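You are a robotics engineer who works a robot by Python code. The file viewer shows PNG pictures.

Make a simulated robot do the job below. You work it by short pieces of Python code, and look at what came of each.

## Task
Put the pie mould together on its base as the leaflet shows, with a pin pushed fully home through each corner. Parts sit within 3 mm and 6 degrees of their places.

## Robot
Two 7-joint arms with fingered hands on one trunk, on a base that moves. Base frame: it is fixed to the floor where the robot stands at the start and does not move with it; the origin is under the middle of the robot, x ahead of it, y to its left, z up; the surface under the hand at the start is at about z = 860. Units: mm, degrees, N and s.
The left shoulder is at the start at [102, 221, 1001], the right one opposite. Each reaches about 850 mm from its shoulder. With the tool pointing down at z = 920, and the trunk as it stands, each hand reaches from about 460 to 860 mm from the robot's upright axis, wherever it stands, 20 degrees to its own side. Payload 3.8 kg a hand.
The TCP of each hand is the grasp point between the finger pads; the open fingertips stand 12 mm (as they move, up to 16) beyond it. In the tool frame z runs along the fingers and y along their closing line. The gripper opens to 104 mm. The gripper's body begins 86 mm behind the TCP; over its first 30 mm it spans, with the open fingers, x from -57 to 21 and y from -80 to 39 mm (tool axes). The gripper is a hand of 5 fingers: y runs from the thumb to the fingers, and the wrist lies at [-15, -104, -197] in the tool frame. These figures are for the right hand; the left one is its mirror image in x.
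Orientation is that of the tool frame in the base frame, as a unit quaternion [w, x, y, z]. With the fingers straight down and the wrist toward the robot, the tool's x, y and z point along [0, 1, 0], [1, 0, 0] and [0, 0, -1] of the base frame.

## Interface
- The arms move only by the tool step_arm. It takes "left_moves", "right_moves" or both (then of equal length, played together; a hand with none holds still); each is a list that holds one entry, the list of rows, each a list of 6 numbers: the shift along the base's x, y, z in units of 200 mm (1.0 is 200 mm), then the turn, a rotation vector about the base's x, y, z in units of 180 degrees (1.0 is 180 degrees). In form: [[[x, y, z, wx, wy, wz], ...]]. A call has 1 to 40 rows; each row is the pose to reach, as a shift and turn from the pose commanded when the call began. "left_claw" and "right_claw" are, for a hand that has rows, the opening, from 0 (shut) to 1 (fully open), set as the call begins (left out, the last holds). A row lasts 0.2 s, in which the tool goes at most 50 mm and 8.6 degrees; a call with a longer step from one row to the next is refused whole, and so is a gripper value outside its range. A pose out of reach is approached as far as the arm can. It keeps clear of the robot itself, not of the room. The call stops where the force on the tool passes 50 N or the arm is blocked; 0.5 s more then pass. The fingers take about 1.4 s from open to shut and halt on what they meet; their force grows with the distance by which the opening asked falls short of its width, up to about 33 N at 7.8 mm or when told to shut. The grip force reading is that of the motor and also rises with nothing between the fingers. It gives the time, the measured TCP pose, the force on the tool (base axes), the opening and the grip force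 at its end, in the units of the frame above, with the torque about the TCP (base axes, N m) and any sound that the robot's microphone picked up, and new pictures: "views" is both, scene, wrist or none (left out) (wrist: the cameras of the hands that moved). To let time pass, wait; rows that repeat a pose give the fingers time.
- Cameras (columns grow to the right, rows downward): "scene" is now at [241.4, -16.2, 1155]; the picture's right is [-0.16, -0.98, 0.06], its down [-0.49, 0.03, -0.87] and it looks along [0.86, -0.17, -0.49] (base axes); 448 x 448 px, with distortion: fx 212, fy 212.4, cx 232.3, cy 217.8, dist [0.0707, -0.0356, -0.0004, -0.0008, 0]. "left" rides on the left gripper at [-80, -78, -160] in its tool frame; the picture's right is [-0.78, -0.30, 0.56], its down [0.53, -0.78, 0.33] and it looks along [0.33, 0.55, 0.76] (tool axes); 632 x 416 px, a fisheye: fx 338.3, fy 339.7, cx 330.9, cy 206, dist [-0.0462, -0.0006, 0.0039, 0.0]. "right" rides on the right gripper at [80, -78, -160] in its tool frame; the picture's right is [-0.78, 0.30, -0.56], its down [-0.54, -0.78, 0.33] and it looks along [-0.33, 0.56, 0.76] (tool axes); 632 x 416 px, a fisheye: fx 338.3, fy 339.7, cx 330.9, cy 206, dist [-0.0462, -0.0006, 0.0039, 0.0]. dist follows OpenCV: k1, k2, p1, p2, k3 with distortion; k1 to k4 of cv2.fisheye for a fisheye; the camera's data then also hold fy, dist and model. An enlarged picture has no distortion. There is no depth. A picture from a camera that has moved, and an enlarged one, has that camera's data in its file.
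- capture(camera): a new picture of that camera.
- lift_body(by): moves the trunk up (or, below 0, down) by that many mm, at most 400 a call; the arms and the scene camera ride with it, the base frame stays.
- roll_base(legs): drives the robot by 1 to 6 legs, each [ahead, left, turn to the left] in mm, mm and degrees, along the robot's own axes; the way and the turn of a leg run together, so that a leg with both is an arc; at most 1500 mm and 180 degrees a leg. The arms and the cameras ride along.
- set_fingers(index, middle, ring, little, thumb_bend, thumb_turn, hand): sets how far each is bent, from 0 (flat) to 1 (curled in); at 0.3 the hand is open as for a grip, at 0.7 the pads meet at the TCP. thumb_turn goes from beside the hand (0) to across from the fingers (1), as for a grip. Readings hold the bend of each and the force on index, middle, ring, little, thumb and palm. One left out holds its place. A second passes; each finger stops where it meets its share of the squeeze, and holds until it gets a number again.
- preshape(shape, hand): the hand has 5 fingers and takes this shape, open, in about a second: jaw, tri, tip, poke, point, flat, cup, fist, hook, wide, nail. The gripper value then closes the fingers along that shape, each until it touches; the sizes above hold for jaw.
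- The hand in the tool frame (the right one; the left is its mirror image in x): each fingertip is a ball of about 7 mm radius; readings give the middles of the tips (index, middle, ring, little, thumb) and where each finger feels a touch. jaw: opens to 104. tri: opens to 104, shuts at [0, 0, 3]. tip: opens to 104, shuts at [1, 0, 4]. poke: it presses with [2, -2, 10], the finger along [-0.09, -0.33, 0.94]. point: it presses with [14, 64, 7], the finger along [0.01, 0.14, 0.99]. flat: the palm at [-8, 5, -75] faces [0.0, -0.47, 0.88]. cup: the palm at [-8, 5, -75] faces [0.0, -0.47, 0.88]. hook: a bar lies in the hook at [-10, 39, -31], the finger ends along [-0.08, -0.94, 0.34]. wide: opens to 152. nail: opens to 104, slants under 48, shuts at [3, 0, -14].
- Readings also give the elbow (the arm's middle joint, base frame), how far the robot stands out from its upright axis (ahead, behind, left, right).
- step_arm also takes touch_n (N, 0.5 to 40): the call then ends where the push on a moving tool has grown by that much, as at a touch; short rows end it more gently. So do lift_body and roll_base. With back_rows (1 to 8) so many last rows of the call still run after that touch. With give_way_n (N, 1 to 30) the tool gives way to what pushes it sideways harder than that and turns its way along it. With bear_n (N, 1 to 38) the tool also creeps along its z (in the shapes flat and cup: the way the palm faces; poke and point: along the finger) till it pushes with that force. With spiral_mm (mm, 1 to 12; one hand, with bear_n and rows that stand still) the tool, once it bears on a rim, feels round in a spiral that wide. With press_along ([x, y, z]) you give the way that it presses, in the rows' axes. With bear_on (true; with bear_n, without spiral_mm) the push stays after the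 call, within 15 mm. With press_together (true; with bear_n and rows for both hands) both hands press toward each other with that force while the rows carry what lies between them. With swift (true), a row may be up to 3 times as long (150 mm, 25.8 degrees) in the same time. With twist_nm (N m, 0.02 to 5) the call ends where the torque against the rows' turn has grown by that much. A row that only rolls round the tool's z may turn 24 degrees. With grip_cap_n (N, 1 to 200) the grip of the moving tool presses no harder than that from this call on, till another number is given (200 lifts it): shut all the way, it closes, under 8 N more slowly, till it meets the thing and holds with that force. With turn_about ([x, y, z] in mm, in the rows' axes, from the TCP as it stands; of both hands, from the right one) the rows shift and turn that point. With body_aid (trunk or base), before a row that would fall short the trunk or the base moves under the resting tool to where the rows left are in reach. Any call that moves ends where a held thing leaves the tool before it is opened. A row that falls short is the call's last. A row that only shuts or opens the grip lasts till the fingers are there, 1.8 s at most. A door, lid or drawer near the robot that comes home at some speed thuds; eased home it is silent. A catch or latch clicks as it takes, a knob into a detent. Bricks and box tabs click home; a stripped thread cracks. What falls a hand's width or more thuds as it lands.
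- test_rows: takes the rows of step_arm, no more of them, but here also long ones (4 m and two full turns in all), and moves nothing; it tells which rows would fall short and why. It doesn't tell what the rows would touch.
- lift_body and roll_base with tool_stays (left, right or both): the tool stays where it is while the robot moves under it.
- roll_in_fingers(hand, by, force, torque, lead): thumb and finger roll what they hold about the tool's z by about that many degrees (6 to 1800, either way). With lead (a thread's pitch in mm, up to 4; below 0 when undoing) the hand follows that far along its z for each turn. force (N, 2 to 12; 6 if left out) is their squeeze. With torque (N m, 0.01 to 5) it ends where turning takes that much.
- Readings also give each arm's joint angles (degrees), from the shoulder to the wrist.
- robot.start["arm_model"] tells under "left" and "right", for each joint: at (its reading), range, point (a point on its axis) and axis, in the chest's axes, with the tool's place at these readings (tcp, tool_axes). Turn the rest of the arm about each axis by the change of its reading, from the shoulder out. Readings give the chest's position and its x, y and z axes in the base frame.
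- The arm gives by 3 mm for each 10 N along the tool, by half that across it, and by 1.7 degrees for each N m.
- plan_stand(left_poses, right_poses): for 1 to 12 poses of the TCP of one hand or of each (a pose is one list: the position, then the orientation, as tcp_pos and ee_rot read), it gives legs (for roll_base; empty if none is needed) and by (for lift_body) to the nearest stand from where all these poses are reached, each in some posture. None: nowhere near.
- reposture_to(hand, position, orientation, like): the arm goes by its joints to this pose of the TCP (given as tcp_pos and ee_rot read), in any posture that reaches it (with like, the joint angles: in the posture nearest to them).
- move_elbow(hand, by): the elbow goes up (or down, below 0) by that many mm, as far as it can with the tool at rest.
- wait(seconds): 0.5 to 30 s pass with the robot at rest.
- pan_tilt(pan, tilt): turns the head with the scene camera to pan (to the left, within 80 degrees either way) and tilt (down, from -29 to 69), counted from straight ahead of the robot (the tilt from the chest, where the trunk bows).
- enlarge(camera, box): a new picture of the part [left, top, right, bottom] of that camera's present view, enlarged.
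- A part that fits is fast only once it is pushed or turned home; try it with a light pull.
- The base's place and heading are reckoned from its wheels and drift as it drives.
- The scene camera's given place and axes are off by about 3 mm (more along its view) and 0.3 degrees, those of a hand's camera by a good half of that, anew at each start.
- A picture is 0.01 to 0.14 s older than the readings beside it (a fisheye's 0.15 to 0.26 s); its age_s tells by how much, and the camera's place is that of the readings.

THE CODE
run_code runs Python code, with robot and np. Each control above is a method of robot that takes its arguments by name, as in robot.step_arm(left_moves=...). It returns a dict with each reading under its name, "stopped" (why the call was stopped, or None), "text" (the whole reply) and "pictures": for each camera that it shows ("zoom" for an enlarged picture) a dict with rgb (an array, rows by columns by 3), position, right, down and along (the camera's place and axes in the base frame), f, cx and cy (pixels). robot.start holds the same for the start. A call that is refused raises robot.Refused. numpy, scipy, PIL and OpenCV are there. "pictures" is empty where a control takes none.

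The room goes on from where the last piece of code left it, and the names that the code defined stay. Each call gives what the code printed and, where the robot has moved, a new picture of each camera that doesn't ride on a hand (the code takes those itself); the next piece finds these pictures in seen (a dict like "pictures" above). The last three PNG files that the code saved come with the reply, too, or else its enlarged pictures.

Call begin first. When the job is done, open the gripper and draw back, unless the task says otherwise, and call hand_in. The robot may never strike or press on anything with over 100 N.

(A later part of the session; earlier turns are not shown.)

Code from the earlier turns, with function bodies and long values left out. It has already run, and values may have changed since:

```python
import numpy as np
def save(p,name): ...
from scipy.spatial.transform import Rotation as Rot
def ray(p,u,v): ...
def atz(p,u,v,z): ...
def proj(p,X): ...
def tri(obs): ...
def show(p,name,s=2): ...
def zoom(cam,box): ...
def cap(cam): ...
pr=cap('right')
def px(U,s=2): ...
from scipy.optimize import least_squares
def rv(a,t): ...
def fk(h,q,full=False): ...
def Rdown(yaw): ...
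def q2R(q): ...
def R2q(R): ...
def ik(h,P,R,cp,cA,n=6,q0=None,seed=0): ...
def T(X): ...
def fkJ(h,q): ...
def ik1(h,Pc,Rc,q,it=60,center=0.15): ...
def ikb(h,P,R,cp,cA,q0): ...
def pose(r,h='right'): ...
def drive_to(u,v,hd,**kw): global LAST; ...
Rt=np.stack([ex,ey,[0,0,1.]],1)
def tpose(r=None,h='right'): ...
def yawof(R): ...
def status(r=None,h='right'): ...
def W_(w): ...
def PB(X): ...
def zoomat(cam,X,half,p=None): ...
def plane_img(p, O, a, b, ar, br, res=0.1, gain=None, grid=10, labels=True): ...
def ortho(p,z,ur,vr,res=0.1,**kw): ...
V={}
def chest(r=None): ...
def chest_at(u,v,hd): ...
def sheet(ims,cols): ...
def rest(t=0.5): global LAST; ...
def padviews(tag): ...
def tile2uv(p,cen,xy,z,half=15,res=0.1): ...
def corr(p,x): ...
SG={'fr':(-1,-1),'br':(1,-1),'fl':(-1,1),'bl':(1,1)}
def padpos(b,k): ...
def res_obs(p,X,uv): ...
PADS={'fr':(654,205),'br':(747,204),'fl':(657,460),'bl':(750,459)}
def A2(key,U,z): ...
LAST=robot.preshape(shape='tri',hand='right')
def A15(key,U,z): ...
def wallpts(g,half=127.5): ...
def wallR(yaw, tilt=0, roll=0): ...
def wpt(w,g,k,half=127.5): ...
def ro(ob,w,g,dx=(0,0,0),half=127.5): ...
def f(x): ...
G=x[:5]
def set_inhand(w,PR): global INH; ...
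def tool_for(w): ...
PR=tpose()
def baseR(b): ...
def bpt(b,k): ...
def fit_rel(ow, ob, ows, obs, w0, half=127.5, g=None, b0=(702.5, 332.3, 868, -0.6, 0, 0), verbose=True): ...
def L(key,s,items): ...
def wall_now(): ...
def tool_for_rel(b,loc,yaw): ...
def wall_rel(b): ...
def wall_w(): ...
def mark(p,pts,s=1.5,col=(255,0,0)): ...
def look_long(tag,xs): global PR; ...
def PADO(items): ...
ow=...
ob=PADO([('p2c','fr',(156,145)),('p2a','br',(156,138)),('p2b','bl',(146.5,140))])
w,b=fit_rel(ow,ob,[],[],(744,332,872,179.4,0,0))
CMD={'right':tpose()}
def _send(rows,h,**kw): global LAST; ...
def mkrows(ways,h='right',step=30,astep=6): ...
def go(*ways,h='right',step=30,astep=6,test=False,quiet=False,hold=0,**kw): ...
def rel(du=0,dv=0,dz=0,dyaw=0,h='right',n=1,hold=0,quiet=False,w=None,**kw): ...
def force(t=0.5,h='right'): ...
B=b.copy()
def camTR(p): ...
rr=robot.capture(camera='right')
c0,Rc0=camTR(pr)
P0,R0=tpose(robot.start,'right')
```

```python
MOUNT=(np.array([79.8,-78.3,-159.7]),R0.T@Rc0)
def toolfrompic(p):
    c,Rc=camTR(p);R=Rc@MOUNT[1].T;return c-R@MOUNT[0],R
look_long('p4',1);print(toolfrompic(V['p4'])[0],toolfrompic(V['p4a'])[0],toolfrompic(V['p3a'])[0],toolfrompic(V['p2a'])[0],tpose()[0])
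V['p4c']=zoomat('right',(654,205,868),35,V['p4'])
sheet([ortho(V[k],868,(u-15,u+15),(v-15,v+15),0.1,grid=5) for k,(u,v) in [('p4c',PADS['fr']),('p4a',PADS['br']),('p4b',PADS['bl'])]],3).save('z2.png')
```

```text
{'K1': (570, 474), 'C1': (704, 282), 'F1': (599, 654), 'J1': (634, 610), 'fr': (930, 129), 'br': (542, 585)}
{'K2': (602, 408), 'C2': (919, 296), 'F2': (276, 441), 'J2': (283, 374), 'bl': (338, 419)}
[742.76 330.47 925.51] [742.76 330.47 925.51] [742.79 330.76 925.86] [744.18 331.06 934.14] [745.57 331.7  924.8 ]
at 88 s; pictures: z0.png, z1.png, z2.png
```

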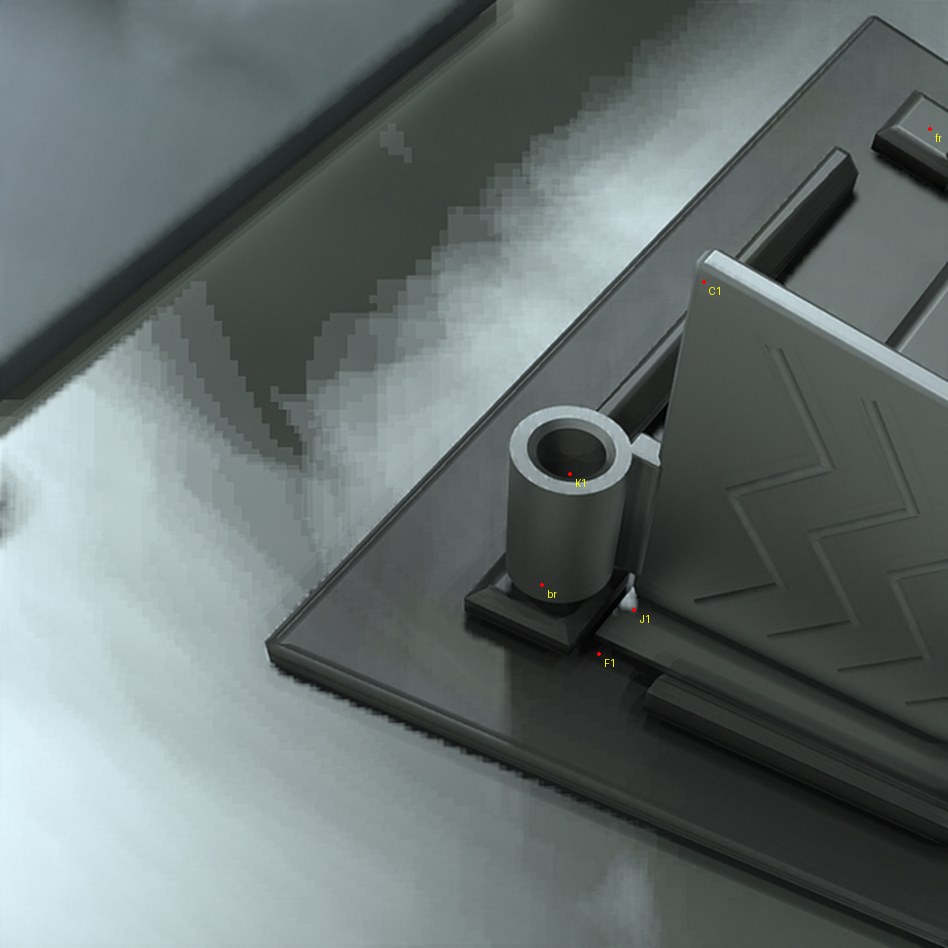

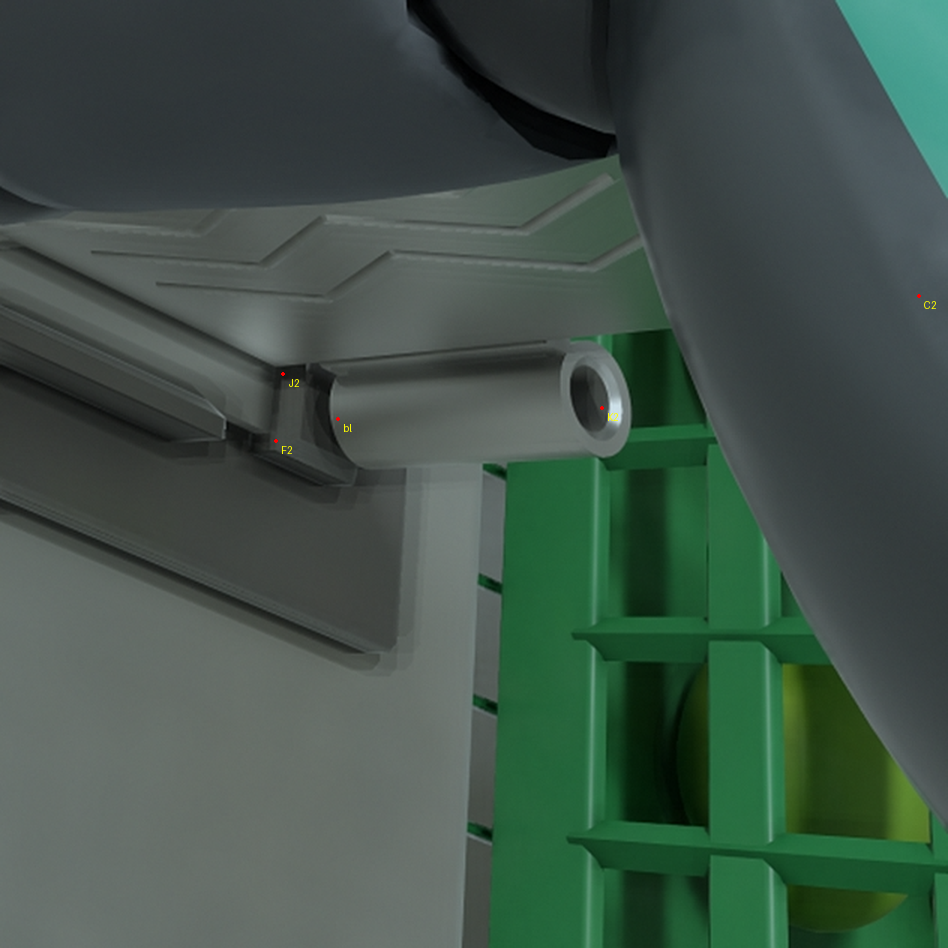

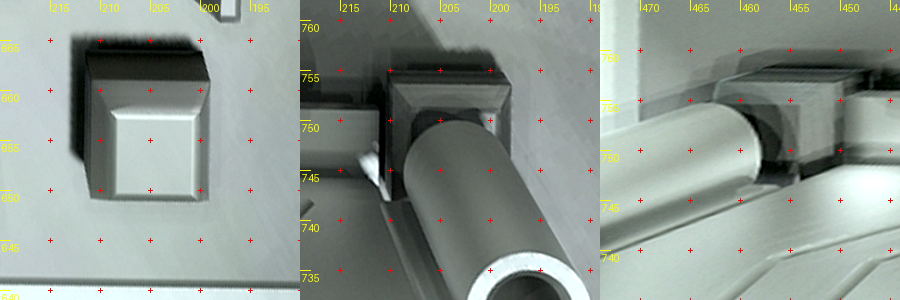

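```python
ow=L('p4a',1.5,dict(K1=(571,450),C1=(703,258),F1=(596,635),J1=(636,591)))+L('p4b',1.5,dict(K2=(596,399),F2=(270,432),J2=(274,367)))
ob=PADO([('p4c','fr',(156,156)),('p4a','br',(154,150)),('p4b','bl',(154.5,152))])
w,b=fit_rel(ow,ob,[],[],(744,332,865,179.4,0,0))
```

```text
wall [743.85 331.8  863.9  178.93  -0.01   0.01] base [701.94 331.65 868.37  -0.56  -0.18   0.12] scene [0. 0. 0. 0. 0. 0.]
res [-0.08  0.16  0.06 -0.14  0.37 -0.07 -0.35  0.03 -0.15  0.07 -0.08  0.13  0.23 -0.17  0.02  0.06 -0.04 -0.03  0.02 -0.02]
wall in base frame [41.91  0.58 -4.38] yaw 179.49 up [-0.11 -0.16 57.3 ]
at 88 s; pictures: none, as the robot has not moved
```

```python
B=b.copy()
def look_long(tag,w=None,padc='fr'):
    global PR
    p=cap('right');V[tag]=p;PR=toolfrompic(p);Pw=PR[0]+PR[1]@INH[0];Rw=PR[1]@INH[1]
    w=np.r_[Pw,least_squares(lambda a:(wallR(*a)-Rw).ravel(),[yawof(Rw),0,0]).x];V[tag+'w']=w
    V[tag+'a']=zoomat('right',wpt(w,G,'K1')+[0,0,-5],60,p);V[tag+'b']=zoomat('right',wpt(w,G,'K2')+[0,0,-22],45,p)
    pts={k:wpt(w,G,k) for k in wallpts(G)};pts.update({k:bpt(B,k) for k in SG})
    mark(V[tag+'a'],pts).save('z0.png');mark(V[tag+'b'],pts).save('z1.png')
    V[tag+'c']=zoomat('right',bpt(B,padc),35,p)
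set_inhand(w,toolfrompic(V['p4']))
rel(dz=1.5,quiet=True);rel(dv=-0.5,dyaw=0.55,hold=1,quiet=True);rel(dz=-1,hold=1,quiet=True);force()
look_long('p5')
sheet([ortho(V[k],868,(u-15,u+15),(v-15,v+15),0.1,grid=5) for k,(u,v) in [('p5c',PADS['fr']),('p5a',PADS['br']),('p5b',PADS['bl'])]],3).save('z2.png')
```

```text
mean F [-0.29 -0.41  1.21] M [-0.    0.01  0.02] z 924.9 []
{'K1': (573, 476), 'C1': (706, 283), 'F1': (601, 659), 'J1': (636, 615), 'fr': (939, 147), 'br': (552, 590)}
{'K2': (604, 401), 'C2': (922, 287), 'F2': (278, 435), 'J2': (285, 367), 'bl': (340, 416)}
at 90 s; pictures: scene, z0.png, z1.png, z2.png
```

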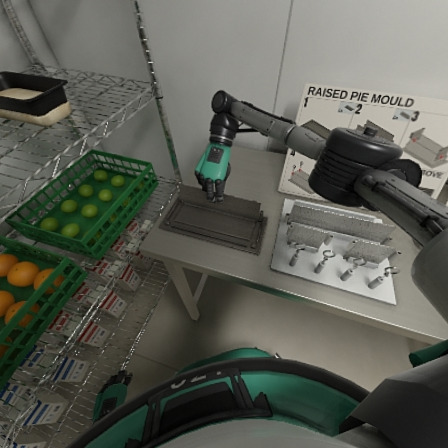

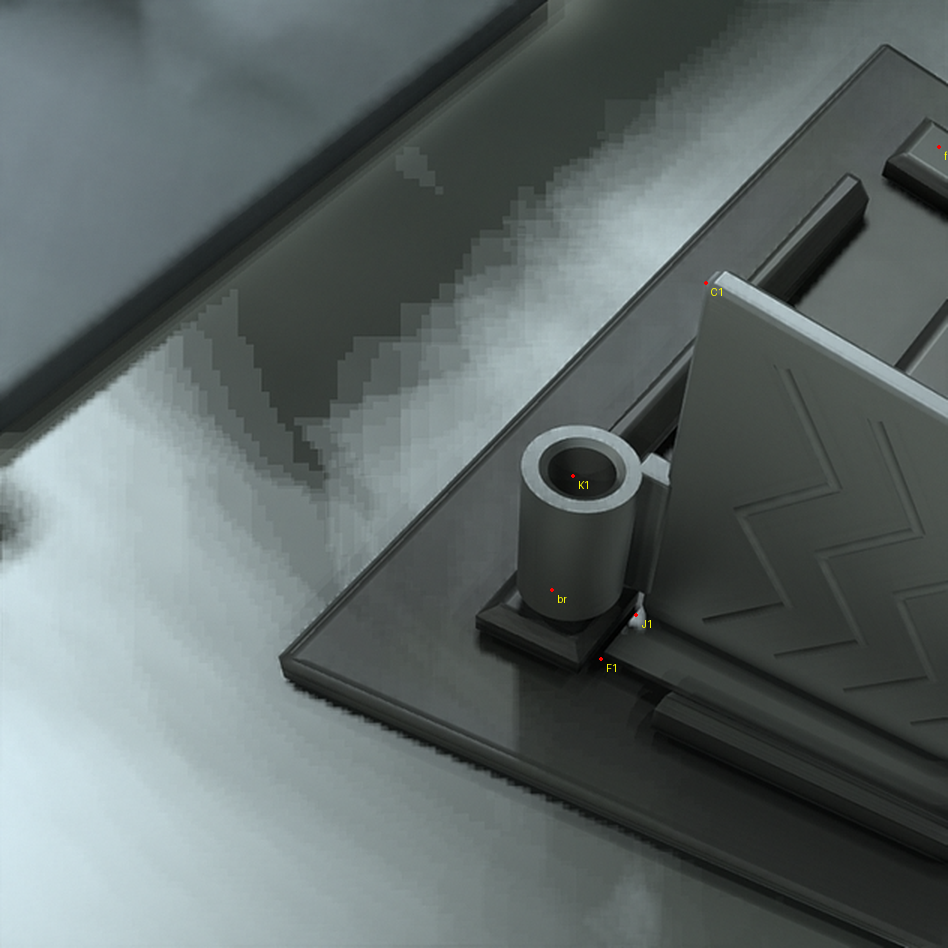

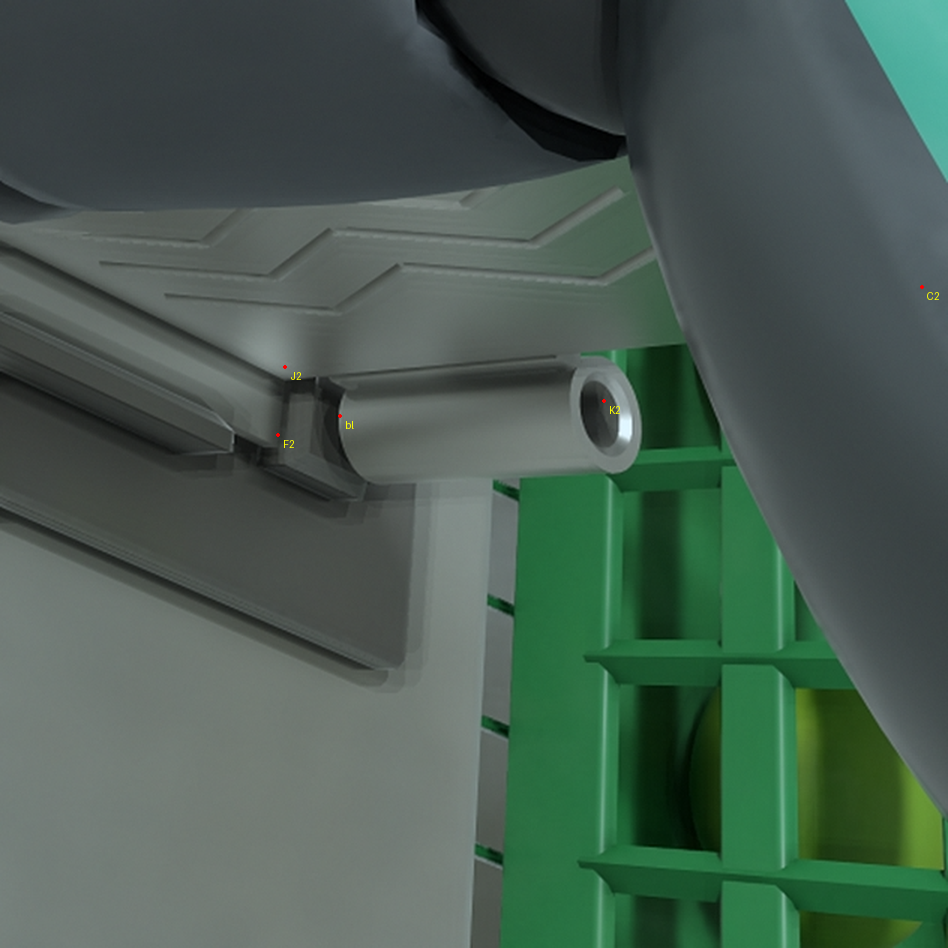

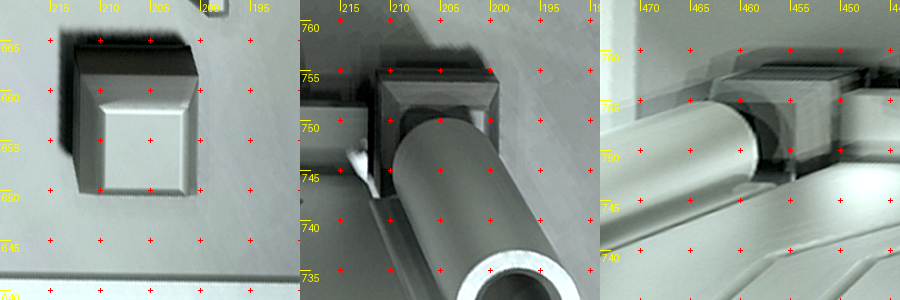

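```python
rel(dyaw=-0.3,dz=0.3,quiet=True)
rel(right_claw=0.22,hold=5);print(LAST['right_fingertips'])
rel(dz=50,n=4)
P,R=CMD['right']
go((P+[-20,0,50],R),(720,340,1030,160))
show(zoomat('scene',(715,332,890),62),'z0.png',2)
```

```text
P [744.97 331.58 923.8 ] yaw 176.37 zax [ -3.94   0.06 -57.16] F [0.26 0.74 0.4 ] M [-0.   -0.02  0.  ] w 24.1 gf 0.2 stop None
   q [77.0, 13.3, -73.9, 39.5, 106.1, -105.7, -117.2] elb [ 655.71   85.92 1151.5 ] ff [0.0, 0.0, 0.0, 0.0, 0.0, 0.1]
[[7.3, 18.2, 3.3], [-9.6, 18.8, 4.0], [-25.8, -8.4, -56.3], [-36.4, -8.2, -63.0], [-1.0, -20.3, 2.8]]
P [745.61 329.9  974.4 ] yaw 176.37 zax [ -3.94   0.06 -57.16] F [ 0.35 -0.94 -0.2 ] M [ 0.02 -0.   -0.01] w 24.1 gf 0.2 stop None
   q [80.0, 15.6, -70.9, 44.7, 107.3, -109.3, -111.8] elb [ 664.98   75.53 1165.4 ] ff [0.1, 0.0, 0.0, 0.1, 0.1, 0.0]
P [ 719.99  339.13 1029.8 ] yaw 159.75 zax [ -0.24  -0.24 -57.3 ] F [ 0.   -0.85  0.7 ] M [-0.01 -0.01  0.01] w 23.9 gf 0.0 stop None
   q [80.2, 25.8, -67.2, 67.7, 109.8, -99.2, -84.1] elb [ 678.09   25.32 1176.5 ] ff [0.1, 0.1, 0.0, 0.1, 0.1, 0.1]
at 96 s; pictures: scene, z0.png
```

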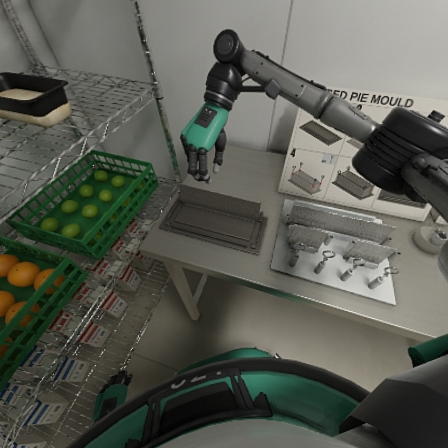

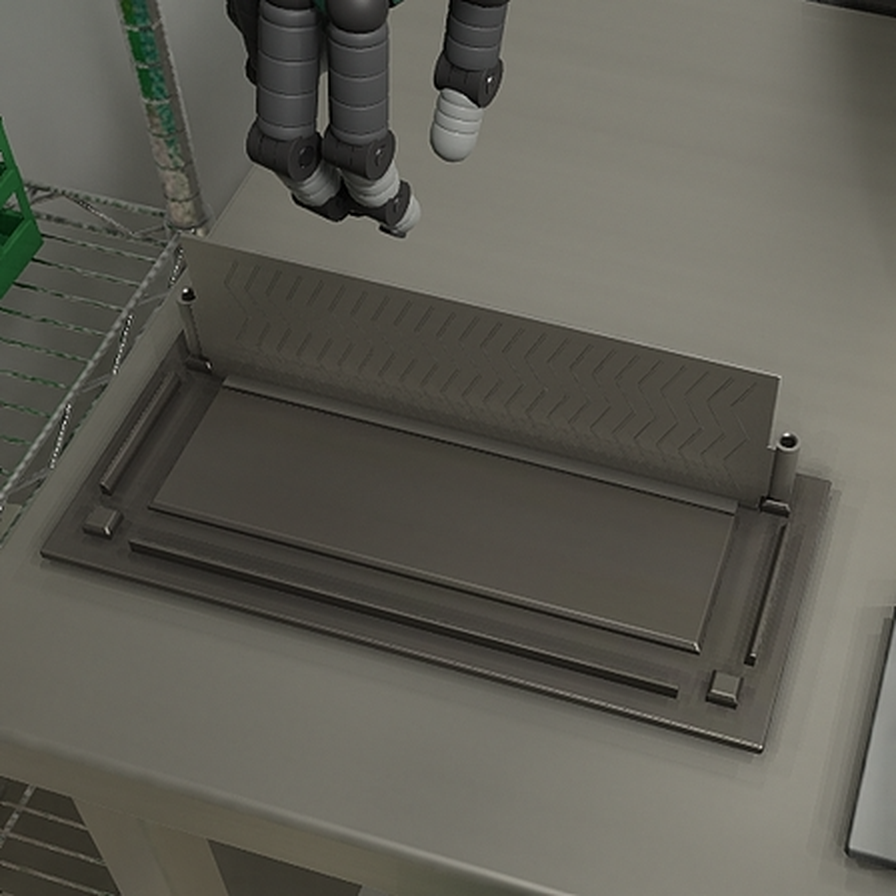

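```python
go((740,300,1040,90),(770,150,1030,20),step=30)
go((756,11,1000,-0.8),(756,11,928,-0.8),(756,11,1020,-0.8),(700,160,1020,-0.8),(660,332,1010,-0.6),(660,332,925,-0.6),test=True)
```

```text
P [ 768.84  148.91 1030.1 ] yaw 19.91 zax [  0.19   0.42 -57.3 ] F [0.14 0.48 0.2 ] M [ 0.01 -0.02  0.02] w 23.9 gf 0.1 stop None
   q [70.8, 78.7, -66.2, 132.5, 53.9, -77.5, 66.7] elb [ 610.   -224.31 1205.4 ] ff [0.0, 0.0, 0.0, 0.1, 0.1, 0.0]
right hand would fall short: row 14, 15, 16 (row 14: joint 4 at its end (1 is at the shoulder); short by 19.0 mm and 0.0 degrees; another posture of the arm reaches the last pose; with body_aid the robot looks for a place from which the rows are in reach)
at 101 s; pictures: scene
```

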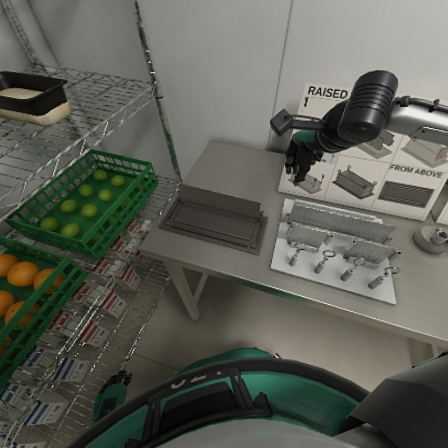

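```python
S1=[(756,11,928,0),(756,11,1020,0),(700,160,1020,0),(660,332,1010,0),(660,332,925,0)]
S2=[(690,-57,928,0),(690,-57,1030,0),(702,209,1030,90),(702,209,925,90)]
S3=[(702,209,1030,90),(700,150,1030,135),(692,84,1030,180),(692,84,928,180),(700,300,1040,135),(702,455,1030,90),(702,455,925,90)]
for st in [(185,160,28),(170,150,20),(190,140,22),(160,160,25)]:
    c,A_=chest_at(*st);print(st)
    for S_ in (S1,S2,S3):
        q=np.array([70,78,-66,130,54,-77,66.]);out=[]
        for w_ in S_:
            e,q,pts,mg=ikb('right',w_[:3],Rdown(w_[3]),c,A_,q);out.append((round(e),round(mg),round(q[3])))
        print('   ',out)
```

```text
(185, 160, 28)
    [(0, 22, 122), (0, 18, 126), (0, 16, 128), (0, 23, 107), (0, 25, 104)]
    [(0, 9, 135), (0, 5, 139), (0, 38, 106), (0, 41, 103)]
    [(0, 38, 106), (0, 24, 90), (0, 6, 85), (0, 14, 82), (0, 28, 72), (0, 43, 68), (0, 41, 64)]
(170, 150, 20)
    [(0, 31, 113), (0, 28, 116), (0, 27, 117), (0, 27, 95), (0, 29, 92)]
    [(0, 17, 127), (0, 13, 131), (0, 44, 93), (0, 53, 90)]
    [(0, 46, 93), (0, 22, 75), (0, 5, 69), (0, 11, 66), (0, 24, 51), (0, 24, 44), (0, 21, 38)]
(190, 140, 22)
    [(0, 26, 118), (0, 22, 122), (0, 23, 121), (0, 26, 98), (0, 27, 95)]
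    [(0, 11, 133), (0, 7, 137), (0, 44, 100), (0, 48, 96)]
    [(0, 44, 100), (0, 24, 83), (0, 7, 78), (0, 14, 75), (0, 27, 61), (0, 28, 53), (0, 26, 48)]
(160, 160, 25)
    [(0, 29, 115), (0, 26, 118), (0, 23, 121), (0, 25, 101), (0, 28, 98)]
    [(0, 16, 128), (0, 12, 132), (0, 44, 97), (0, 50, 94)]
    [(0, 47, 97), (0, 22, 79), (0, 5, 74), (0, 12, 70), (0, 25, 58), (0, 35, 54), (0, 32, 50)]
at 101 s; pictures: none, as the robot has not moved
```

```python
drive_to(172,155,24);CMD['right']=tpose();status()
LAST=robot.pan_tilt(pan=-10,tilt=44)
go((756,11,1000,-0.8),right_claw=0.28,hold=2);rest()
p=cap('right');V['q1']=p
V['q1a']=zoomat('right',(755,132,912),55,p);V['q1b']=zoomat('right',(690,130,925),60,p)
show(p,'z0.png',1.5);show(V['q1a'],'z1.png',1.5);show(V['q1b'],'z2.png',1.5)
```

```text
stand [170.63 155.2 ] 24.117529583397282 None
P [ 683.1    90.94 1028.1 ] yaw 12.85 zax [ -0.09   0.31 -57.3 ] F [-0.34  0.62  0.  ] M [-0.02  0.    0.02] w 23.9 gf 0.1 stop None
   q [70.8, 78.6, -66.2, 132.3, 54.0, -77.5, 66.4] elb [ 478.98 -258.68 1204.9 ] ff [0.0, 0.0, 0.0, 0.0, 0.0, 0.0]
P [ 753.81   11.41 1000.7 ] yaw -0.79 zax [ -0.03   0.16 -57.3 ] F [ 0.06 -0.73  0.1 ] M [-0.01  0.01  0.02] w 29.0 gf 0.0 stop None
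   q [66.5, 83.3, -66.5, 120.1, 52.0, -71.6, 67.1] elb [ 460.22 -274.65 1211.4 ] ff [0.1, 0.0, 0.0, 0.0, 0.0, 0.1]
at 106 s; pictures: scene, z0.png, z1.png, z2.png
```

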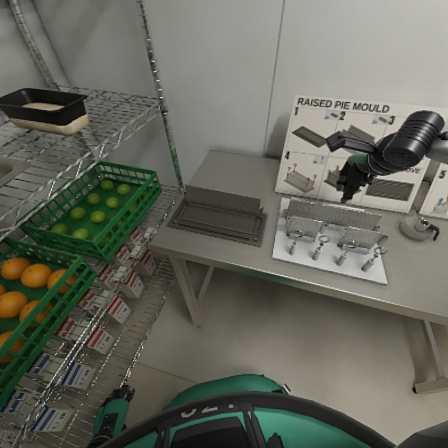

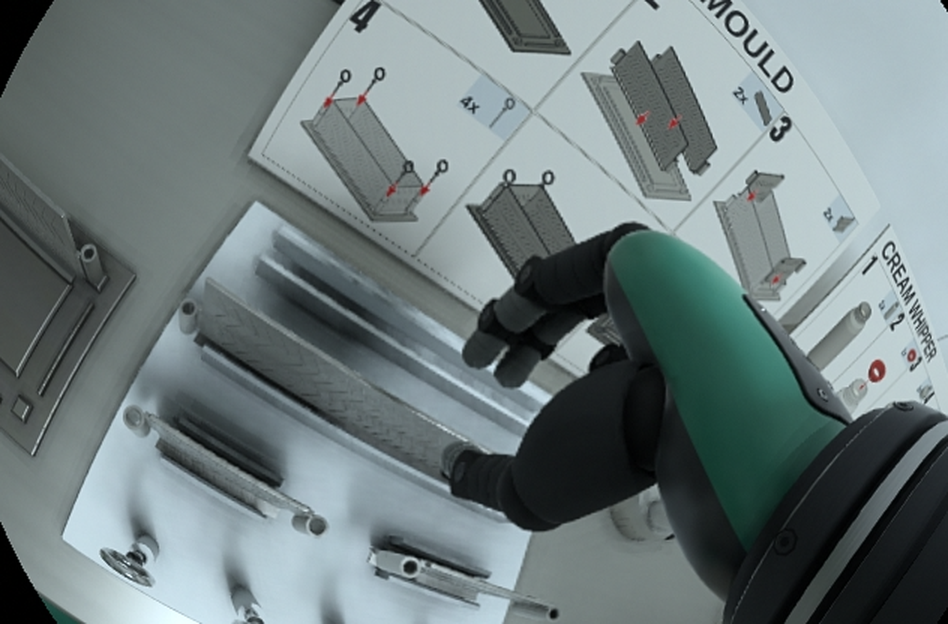

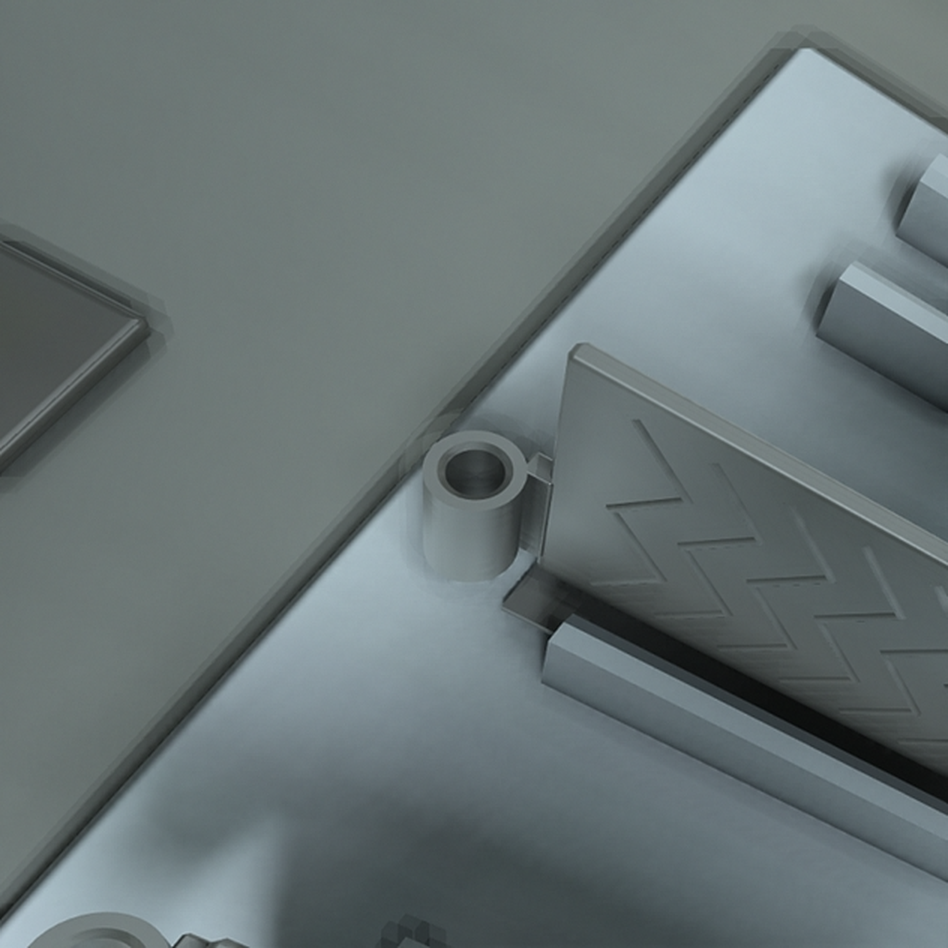

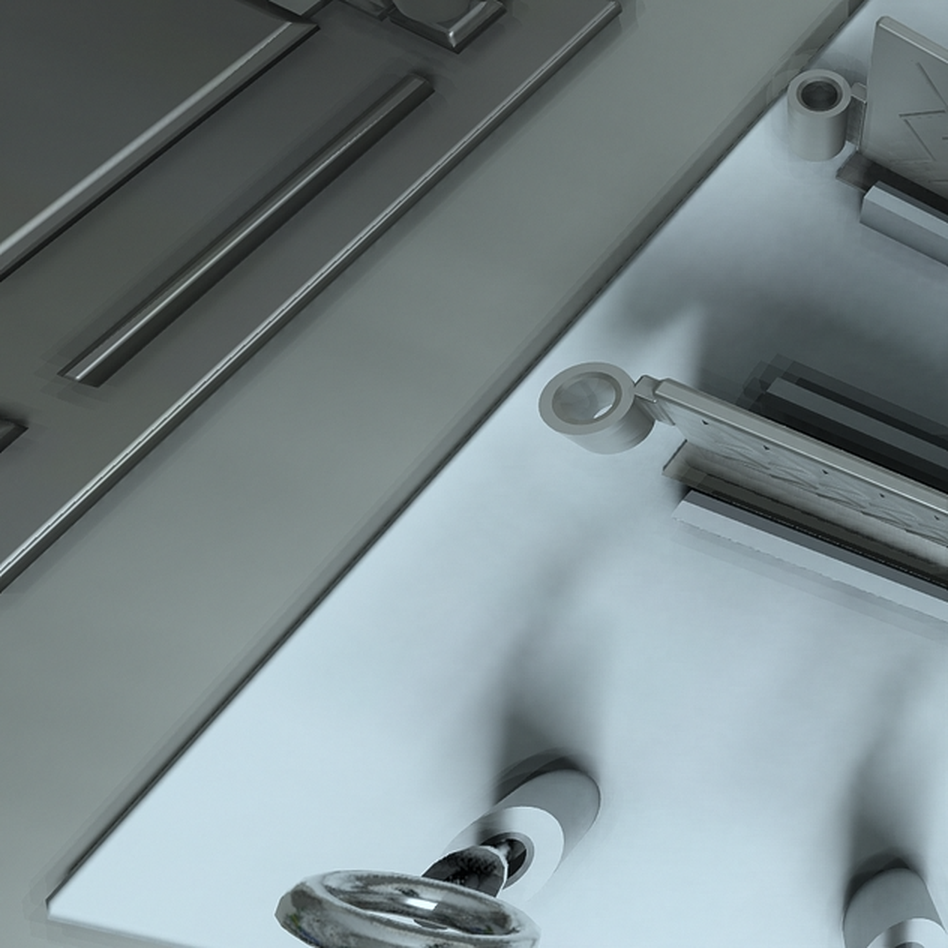

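```python
print('in-hand at pinch (last wall):',INH[0]+INH[1]@[0,0,INH[0][2]-3])
Ph,Rh=toolfrompic(V['h1']);print(Rh.T@(np.array([765.4,297.4,981.13])+wallR(90.87,3.88,0.54)@[0,0,56]-Ph))
print(A15('q1a',(475,467),905),A15('q1a',(577,348),944.6),A15('q1a',(946,553),944.6),A15('q1a',(503,601),868))
Pt,Rtl=toolfrompic(V['q1']);print('tool from pic',Pt,yawof(Rtl),'cmd',CMD['right'][0])
```

```text
in-hand at pinch (last wall): [-1.42 -1.23  3.14]
[-1.29 -1.11  5.09]
[754.39 139.69 905.  ] [758.83 132.33 944.6 ] [758.43  89.11 944.6 ] [751.01 133.14 868.  ]
tool from pic [ 753.6    10.77 1001.92] -0.795528918812656 cmd [ 756.   11. 1000.]
at 106 s; pictures: none, as the robot has not moved
```

```python
rel(du=5,dv=0.8,dz=-40,n=3,dyaw=0.15,quiet=True)
rel(dz=-34,n=4,touch_n=6);rest()
p=cap('right');V['q2']=p;V['q2a']=zoomat('right',(757,132,912),60,p);show(V['q2a'],'z0.png',1.5)
print(toolfrompic(p)[0])
```

```text
P [760.24  14.48 926.8 ] yaw -0.79 zax [ -0.03   0.16 -57.3 ] F [-0.24  0.34  0.3 ] M [0.   0.   0.03] w 29.0 gf 0.0 stop None
   q [59.2, 79.6, -70.7, 115.6, 42.4, -64.0, 72.5] elb [ 468.91 -263.13 1191.4 ] ff [0.0, 0.0, 0.0, 0.1, 0.1, 0.0]
[760.11  13.6  926.26]
at 109 s; pictures: scene, z0.png
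```

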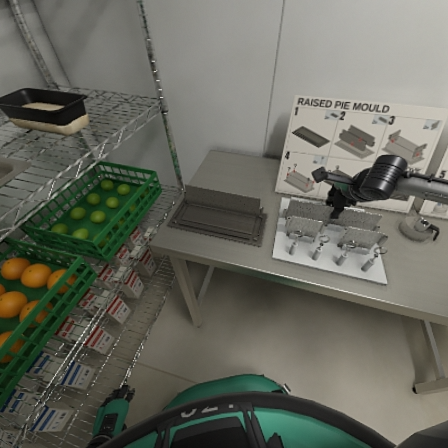

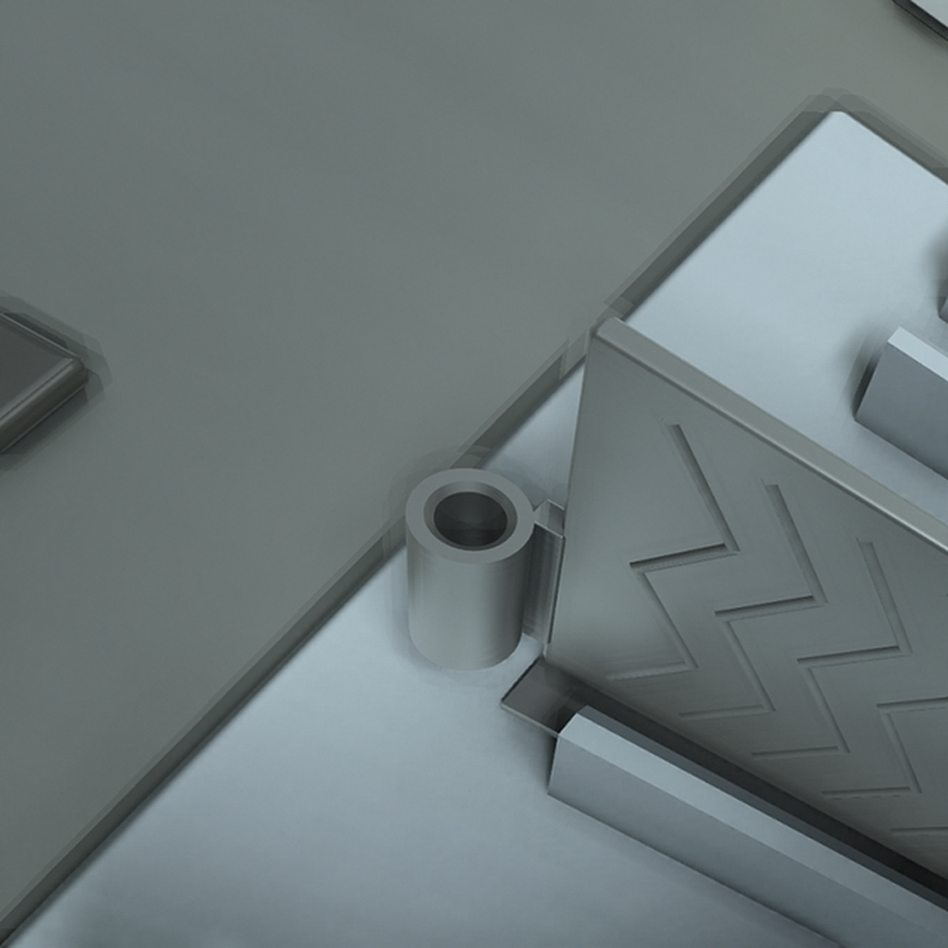

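```python
k=A15('q2a',(470,516),905);c=A15('q2a',(606,324),944.6);e=A15('q2a',(946,539),944.6);print(k,c,e,A15('q2a',(501,700),868))
Pt,_=toolfrompic(V['q2']);uc=(k[0]+4.9+c[0])/2-121*np.tan(np.radians(0.6));vc=k[1]-127.5
du=uc+1.1-Pt[0];dv=vc-0.5-Pt[1];print(du,dv)
assert abs(du)<3 and abs(dv)<4
rel(du=du,dv=dv,hold=1,quiet=True)
rel(right_claw=0.0,hold=6,grip_cap_n=30);print(LAST['right_fingertips'])
rel(dz=12,n=3,quiet=True);rel(dz=25,n=3);force();print(LAST['right_fingertips'])
p=cap('right');show(p,'z0.png',1.5)
```

```text
[754.49 139.33 905.  ] [759.66 131.91 944.6 ] [758.87 100.06 944.6 ] [751.03 132.99 868.  ]
-0.7521972103809276 -2.274381605520219
P [759.83  10.47 928.  ] yaw -0.73 zax [  0.23   0.12 -57.3 ] F [ 0.68 -0.38 -0.4 ] M [-0.03 -0.    0.01] w 0.0 gf 29.8 stop None
   q [59.1, 80.3, -70.6, 116.0, 42.6, -63.6, 72.3] elb [ 465.21 -264.96 1189.8 ] ff [12.9, 15.5, 0.0, 0.1, 27.5, 0.0]
[[8.4, 5.2, 2.7], [-8.5, 5.4, 2.5], [-24.7, -4.3, -65.3], [-37.2, -4.5, -70.2], [-0.5, -6.1, 2.3]]
P [759.57  11.45 965.1 ] yaw -0.79 zax [  0.04   0.25 -57.3 ] F [ 0.74  0.6  -1.6 ] M [ 0.02  0.02 -0.03] w 0.0 gf 30.0 stop None
   q [61.8, 81.8, -67.4, 117.9, 47.4, -67.6, 69.2] elb [ 462.68 -268.16 1202.2 ] ff [13.8, 13.5, 0.0, 0.0, 27.3, 0.0]
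   mean F [ 0.23 -0.31 -1.86] M [-0.03  0.01  0.  ] z 964.8 []
[[8.5, 5.6, 3.0], [-8.6, 5.6, 3.2], [-24.7, -4.3, -65.3], [-37.2, -4.5, -70.2], [-0.5, -6.1, 2.3]]
at 116 s; pictures: scene, z0.png
```

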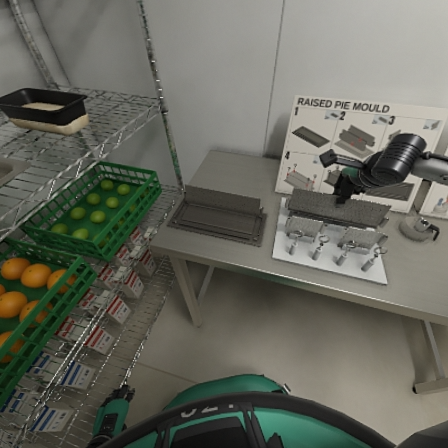

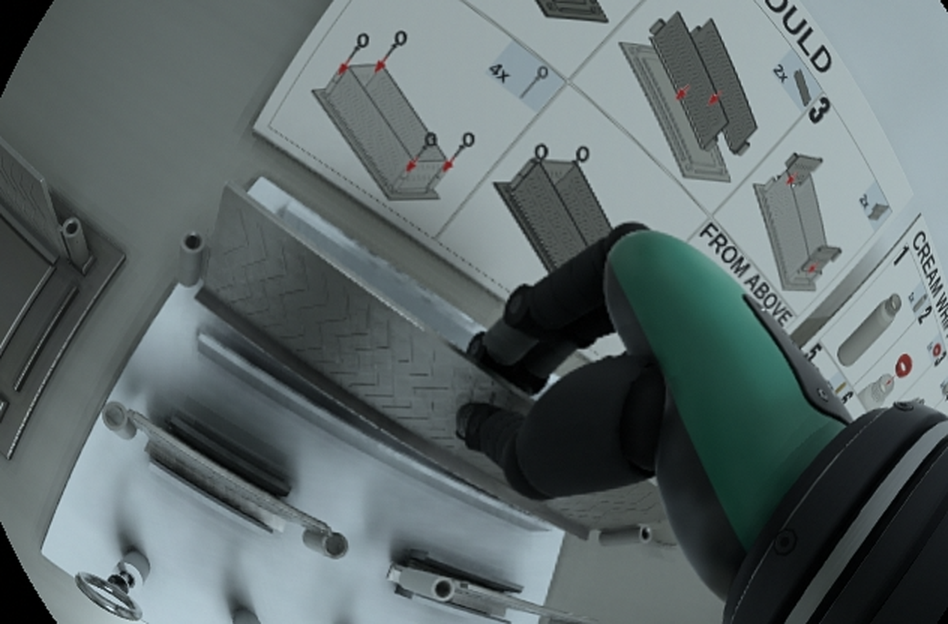

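```python
go((760,11,1035,-0.6),(700,200,1035,-0.6),(663,333,1020,-0.6),(663,333,952,-0.6),step=25);rest()
p=cap('right');V['f1']=p;show(p,'z2.png',1.5)
B=np.array([705.5,333,868,-0.5,0,0]);PADS={k:tuple(np.round(bpt(B,k)[:2])) for k in SG}
set_inhand((663-1.1,333,952-60,-0.6,0,0),(np.array([663,333,952.]),Rdown(-0.6)))
look_long('f1',padc='bl')
```

```text
P [662.58 332.6  953.2 ] yaw -0.79 zax [  0.13   0.19 -57.3 ] F [-0.42  0.27 -2.1 ] M [0.02 0.01 0.01] w 0.0 gf 29.9 stop None
   q [73.1, 23.5, -79.5, 98.7, 34.5, -98.2, 93.2] elb [ 566.76  -12.19 1131.9 ] ff [12.3, 15.0, 0.0, 0.0, 27.2, 0.0]
{'K1': (572, 488), 'C1': (691, 307), 'F1': (606, 664), 'J1': (642, 623), 'fl': (569, 667), 'bl': (933, 261)}
{'K2': (594, 419), 'C2': (920, 339), 'F2': (268, 421), 'J2': (280, 354), 'fr': (144, 369)}
at 121 s; pictures: scene, z2.png, z0.png, z1.png
```

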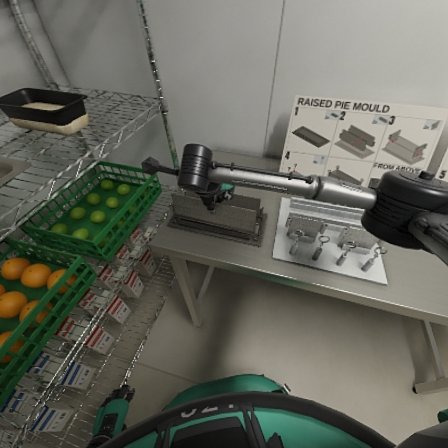

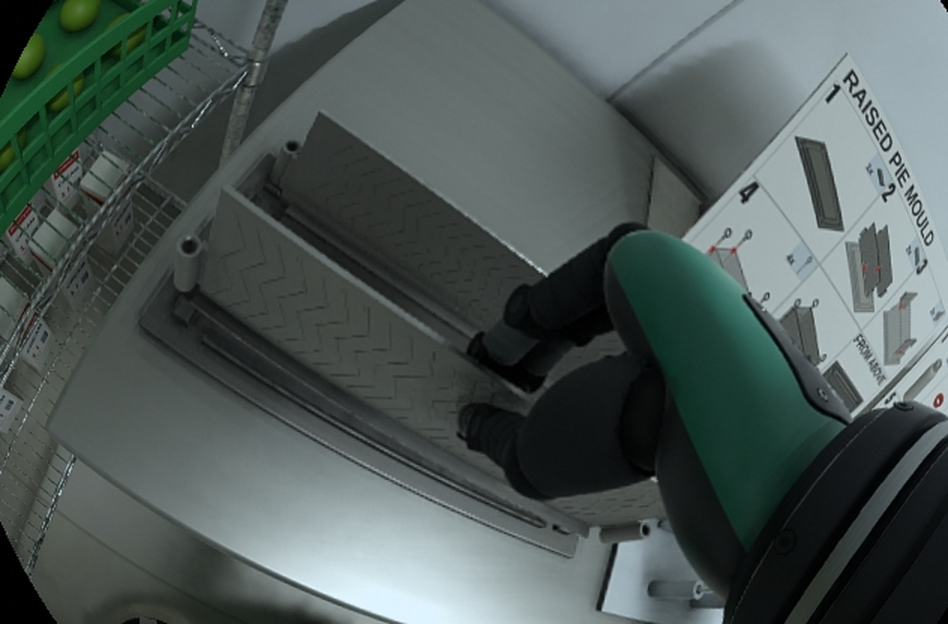

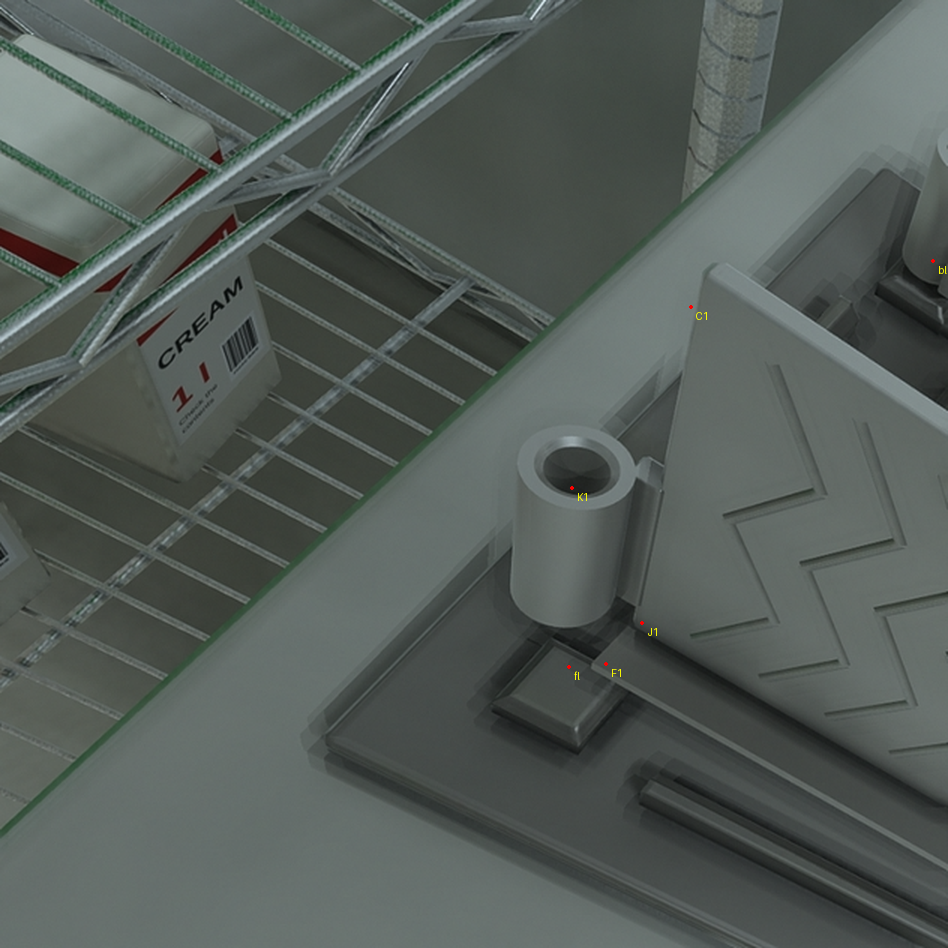

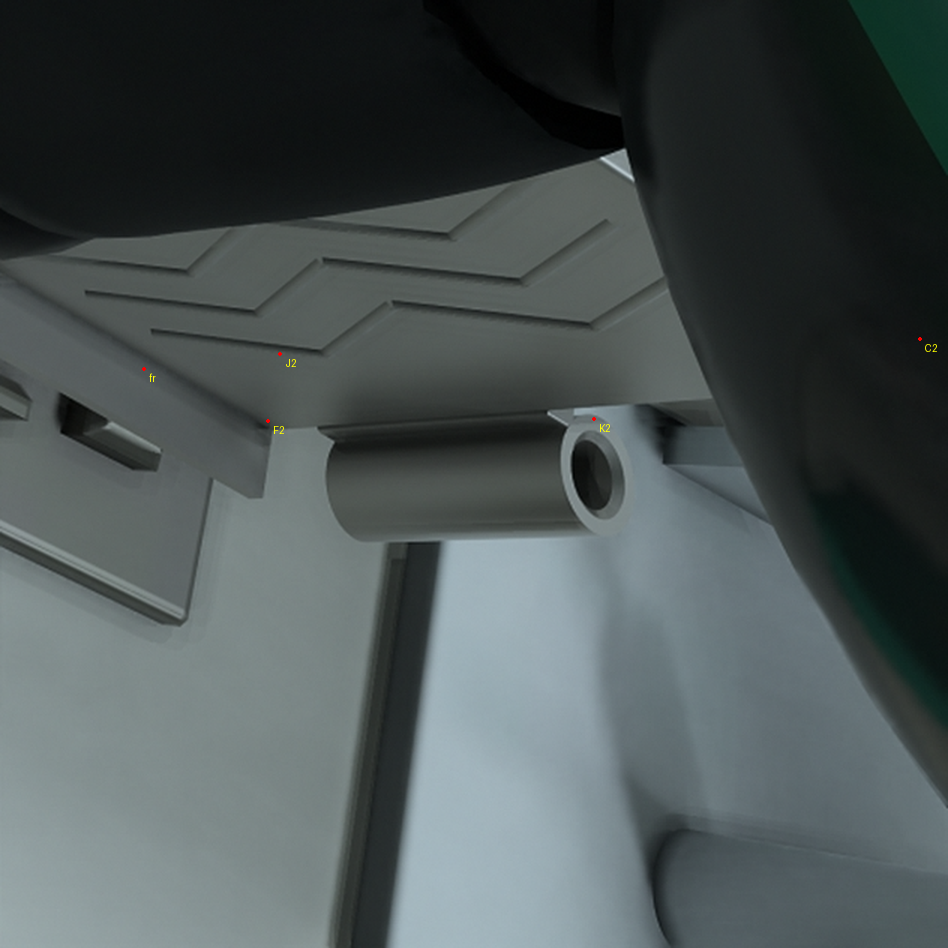

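```python
print(PADS)
V['f1s']=zoomat('scene',(670,332,890),55)
sheet([ortho(V[k],868,(u-15,u+15),(v-15,v+15),0.1,grid=5) for k,(u,v) in [('f1a',PADS['fl']),('f1b',PADS['fr']),('f1c',PADS['bl'])]],3).save('z0.png')
show(V['f1s'],'z1.png',2)
```

```text
{'fr': (np.float64(658.0), np.float64(206.0)), 'br': (np.float64(751.0), np.float64(205.0)), 'fl': (np.float64(660.0), np.float64(461.0)), 'bl': (np.float64(753.0), np.float64(460.0))}
at 121 s; pictures: z0.png, z1.png
```

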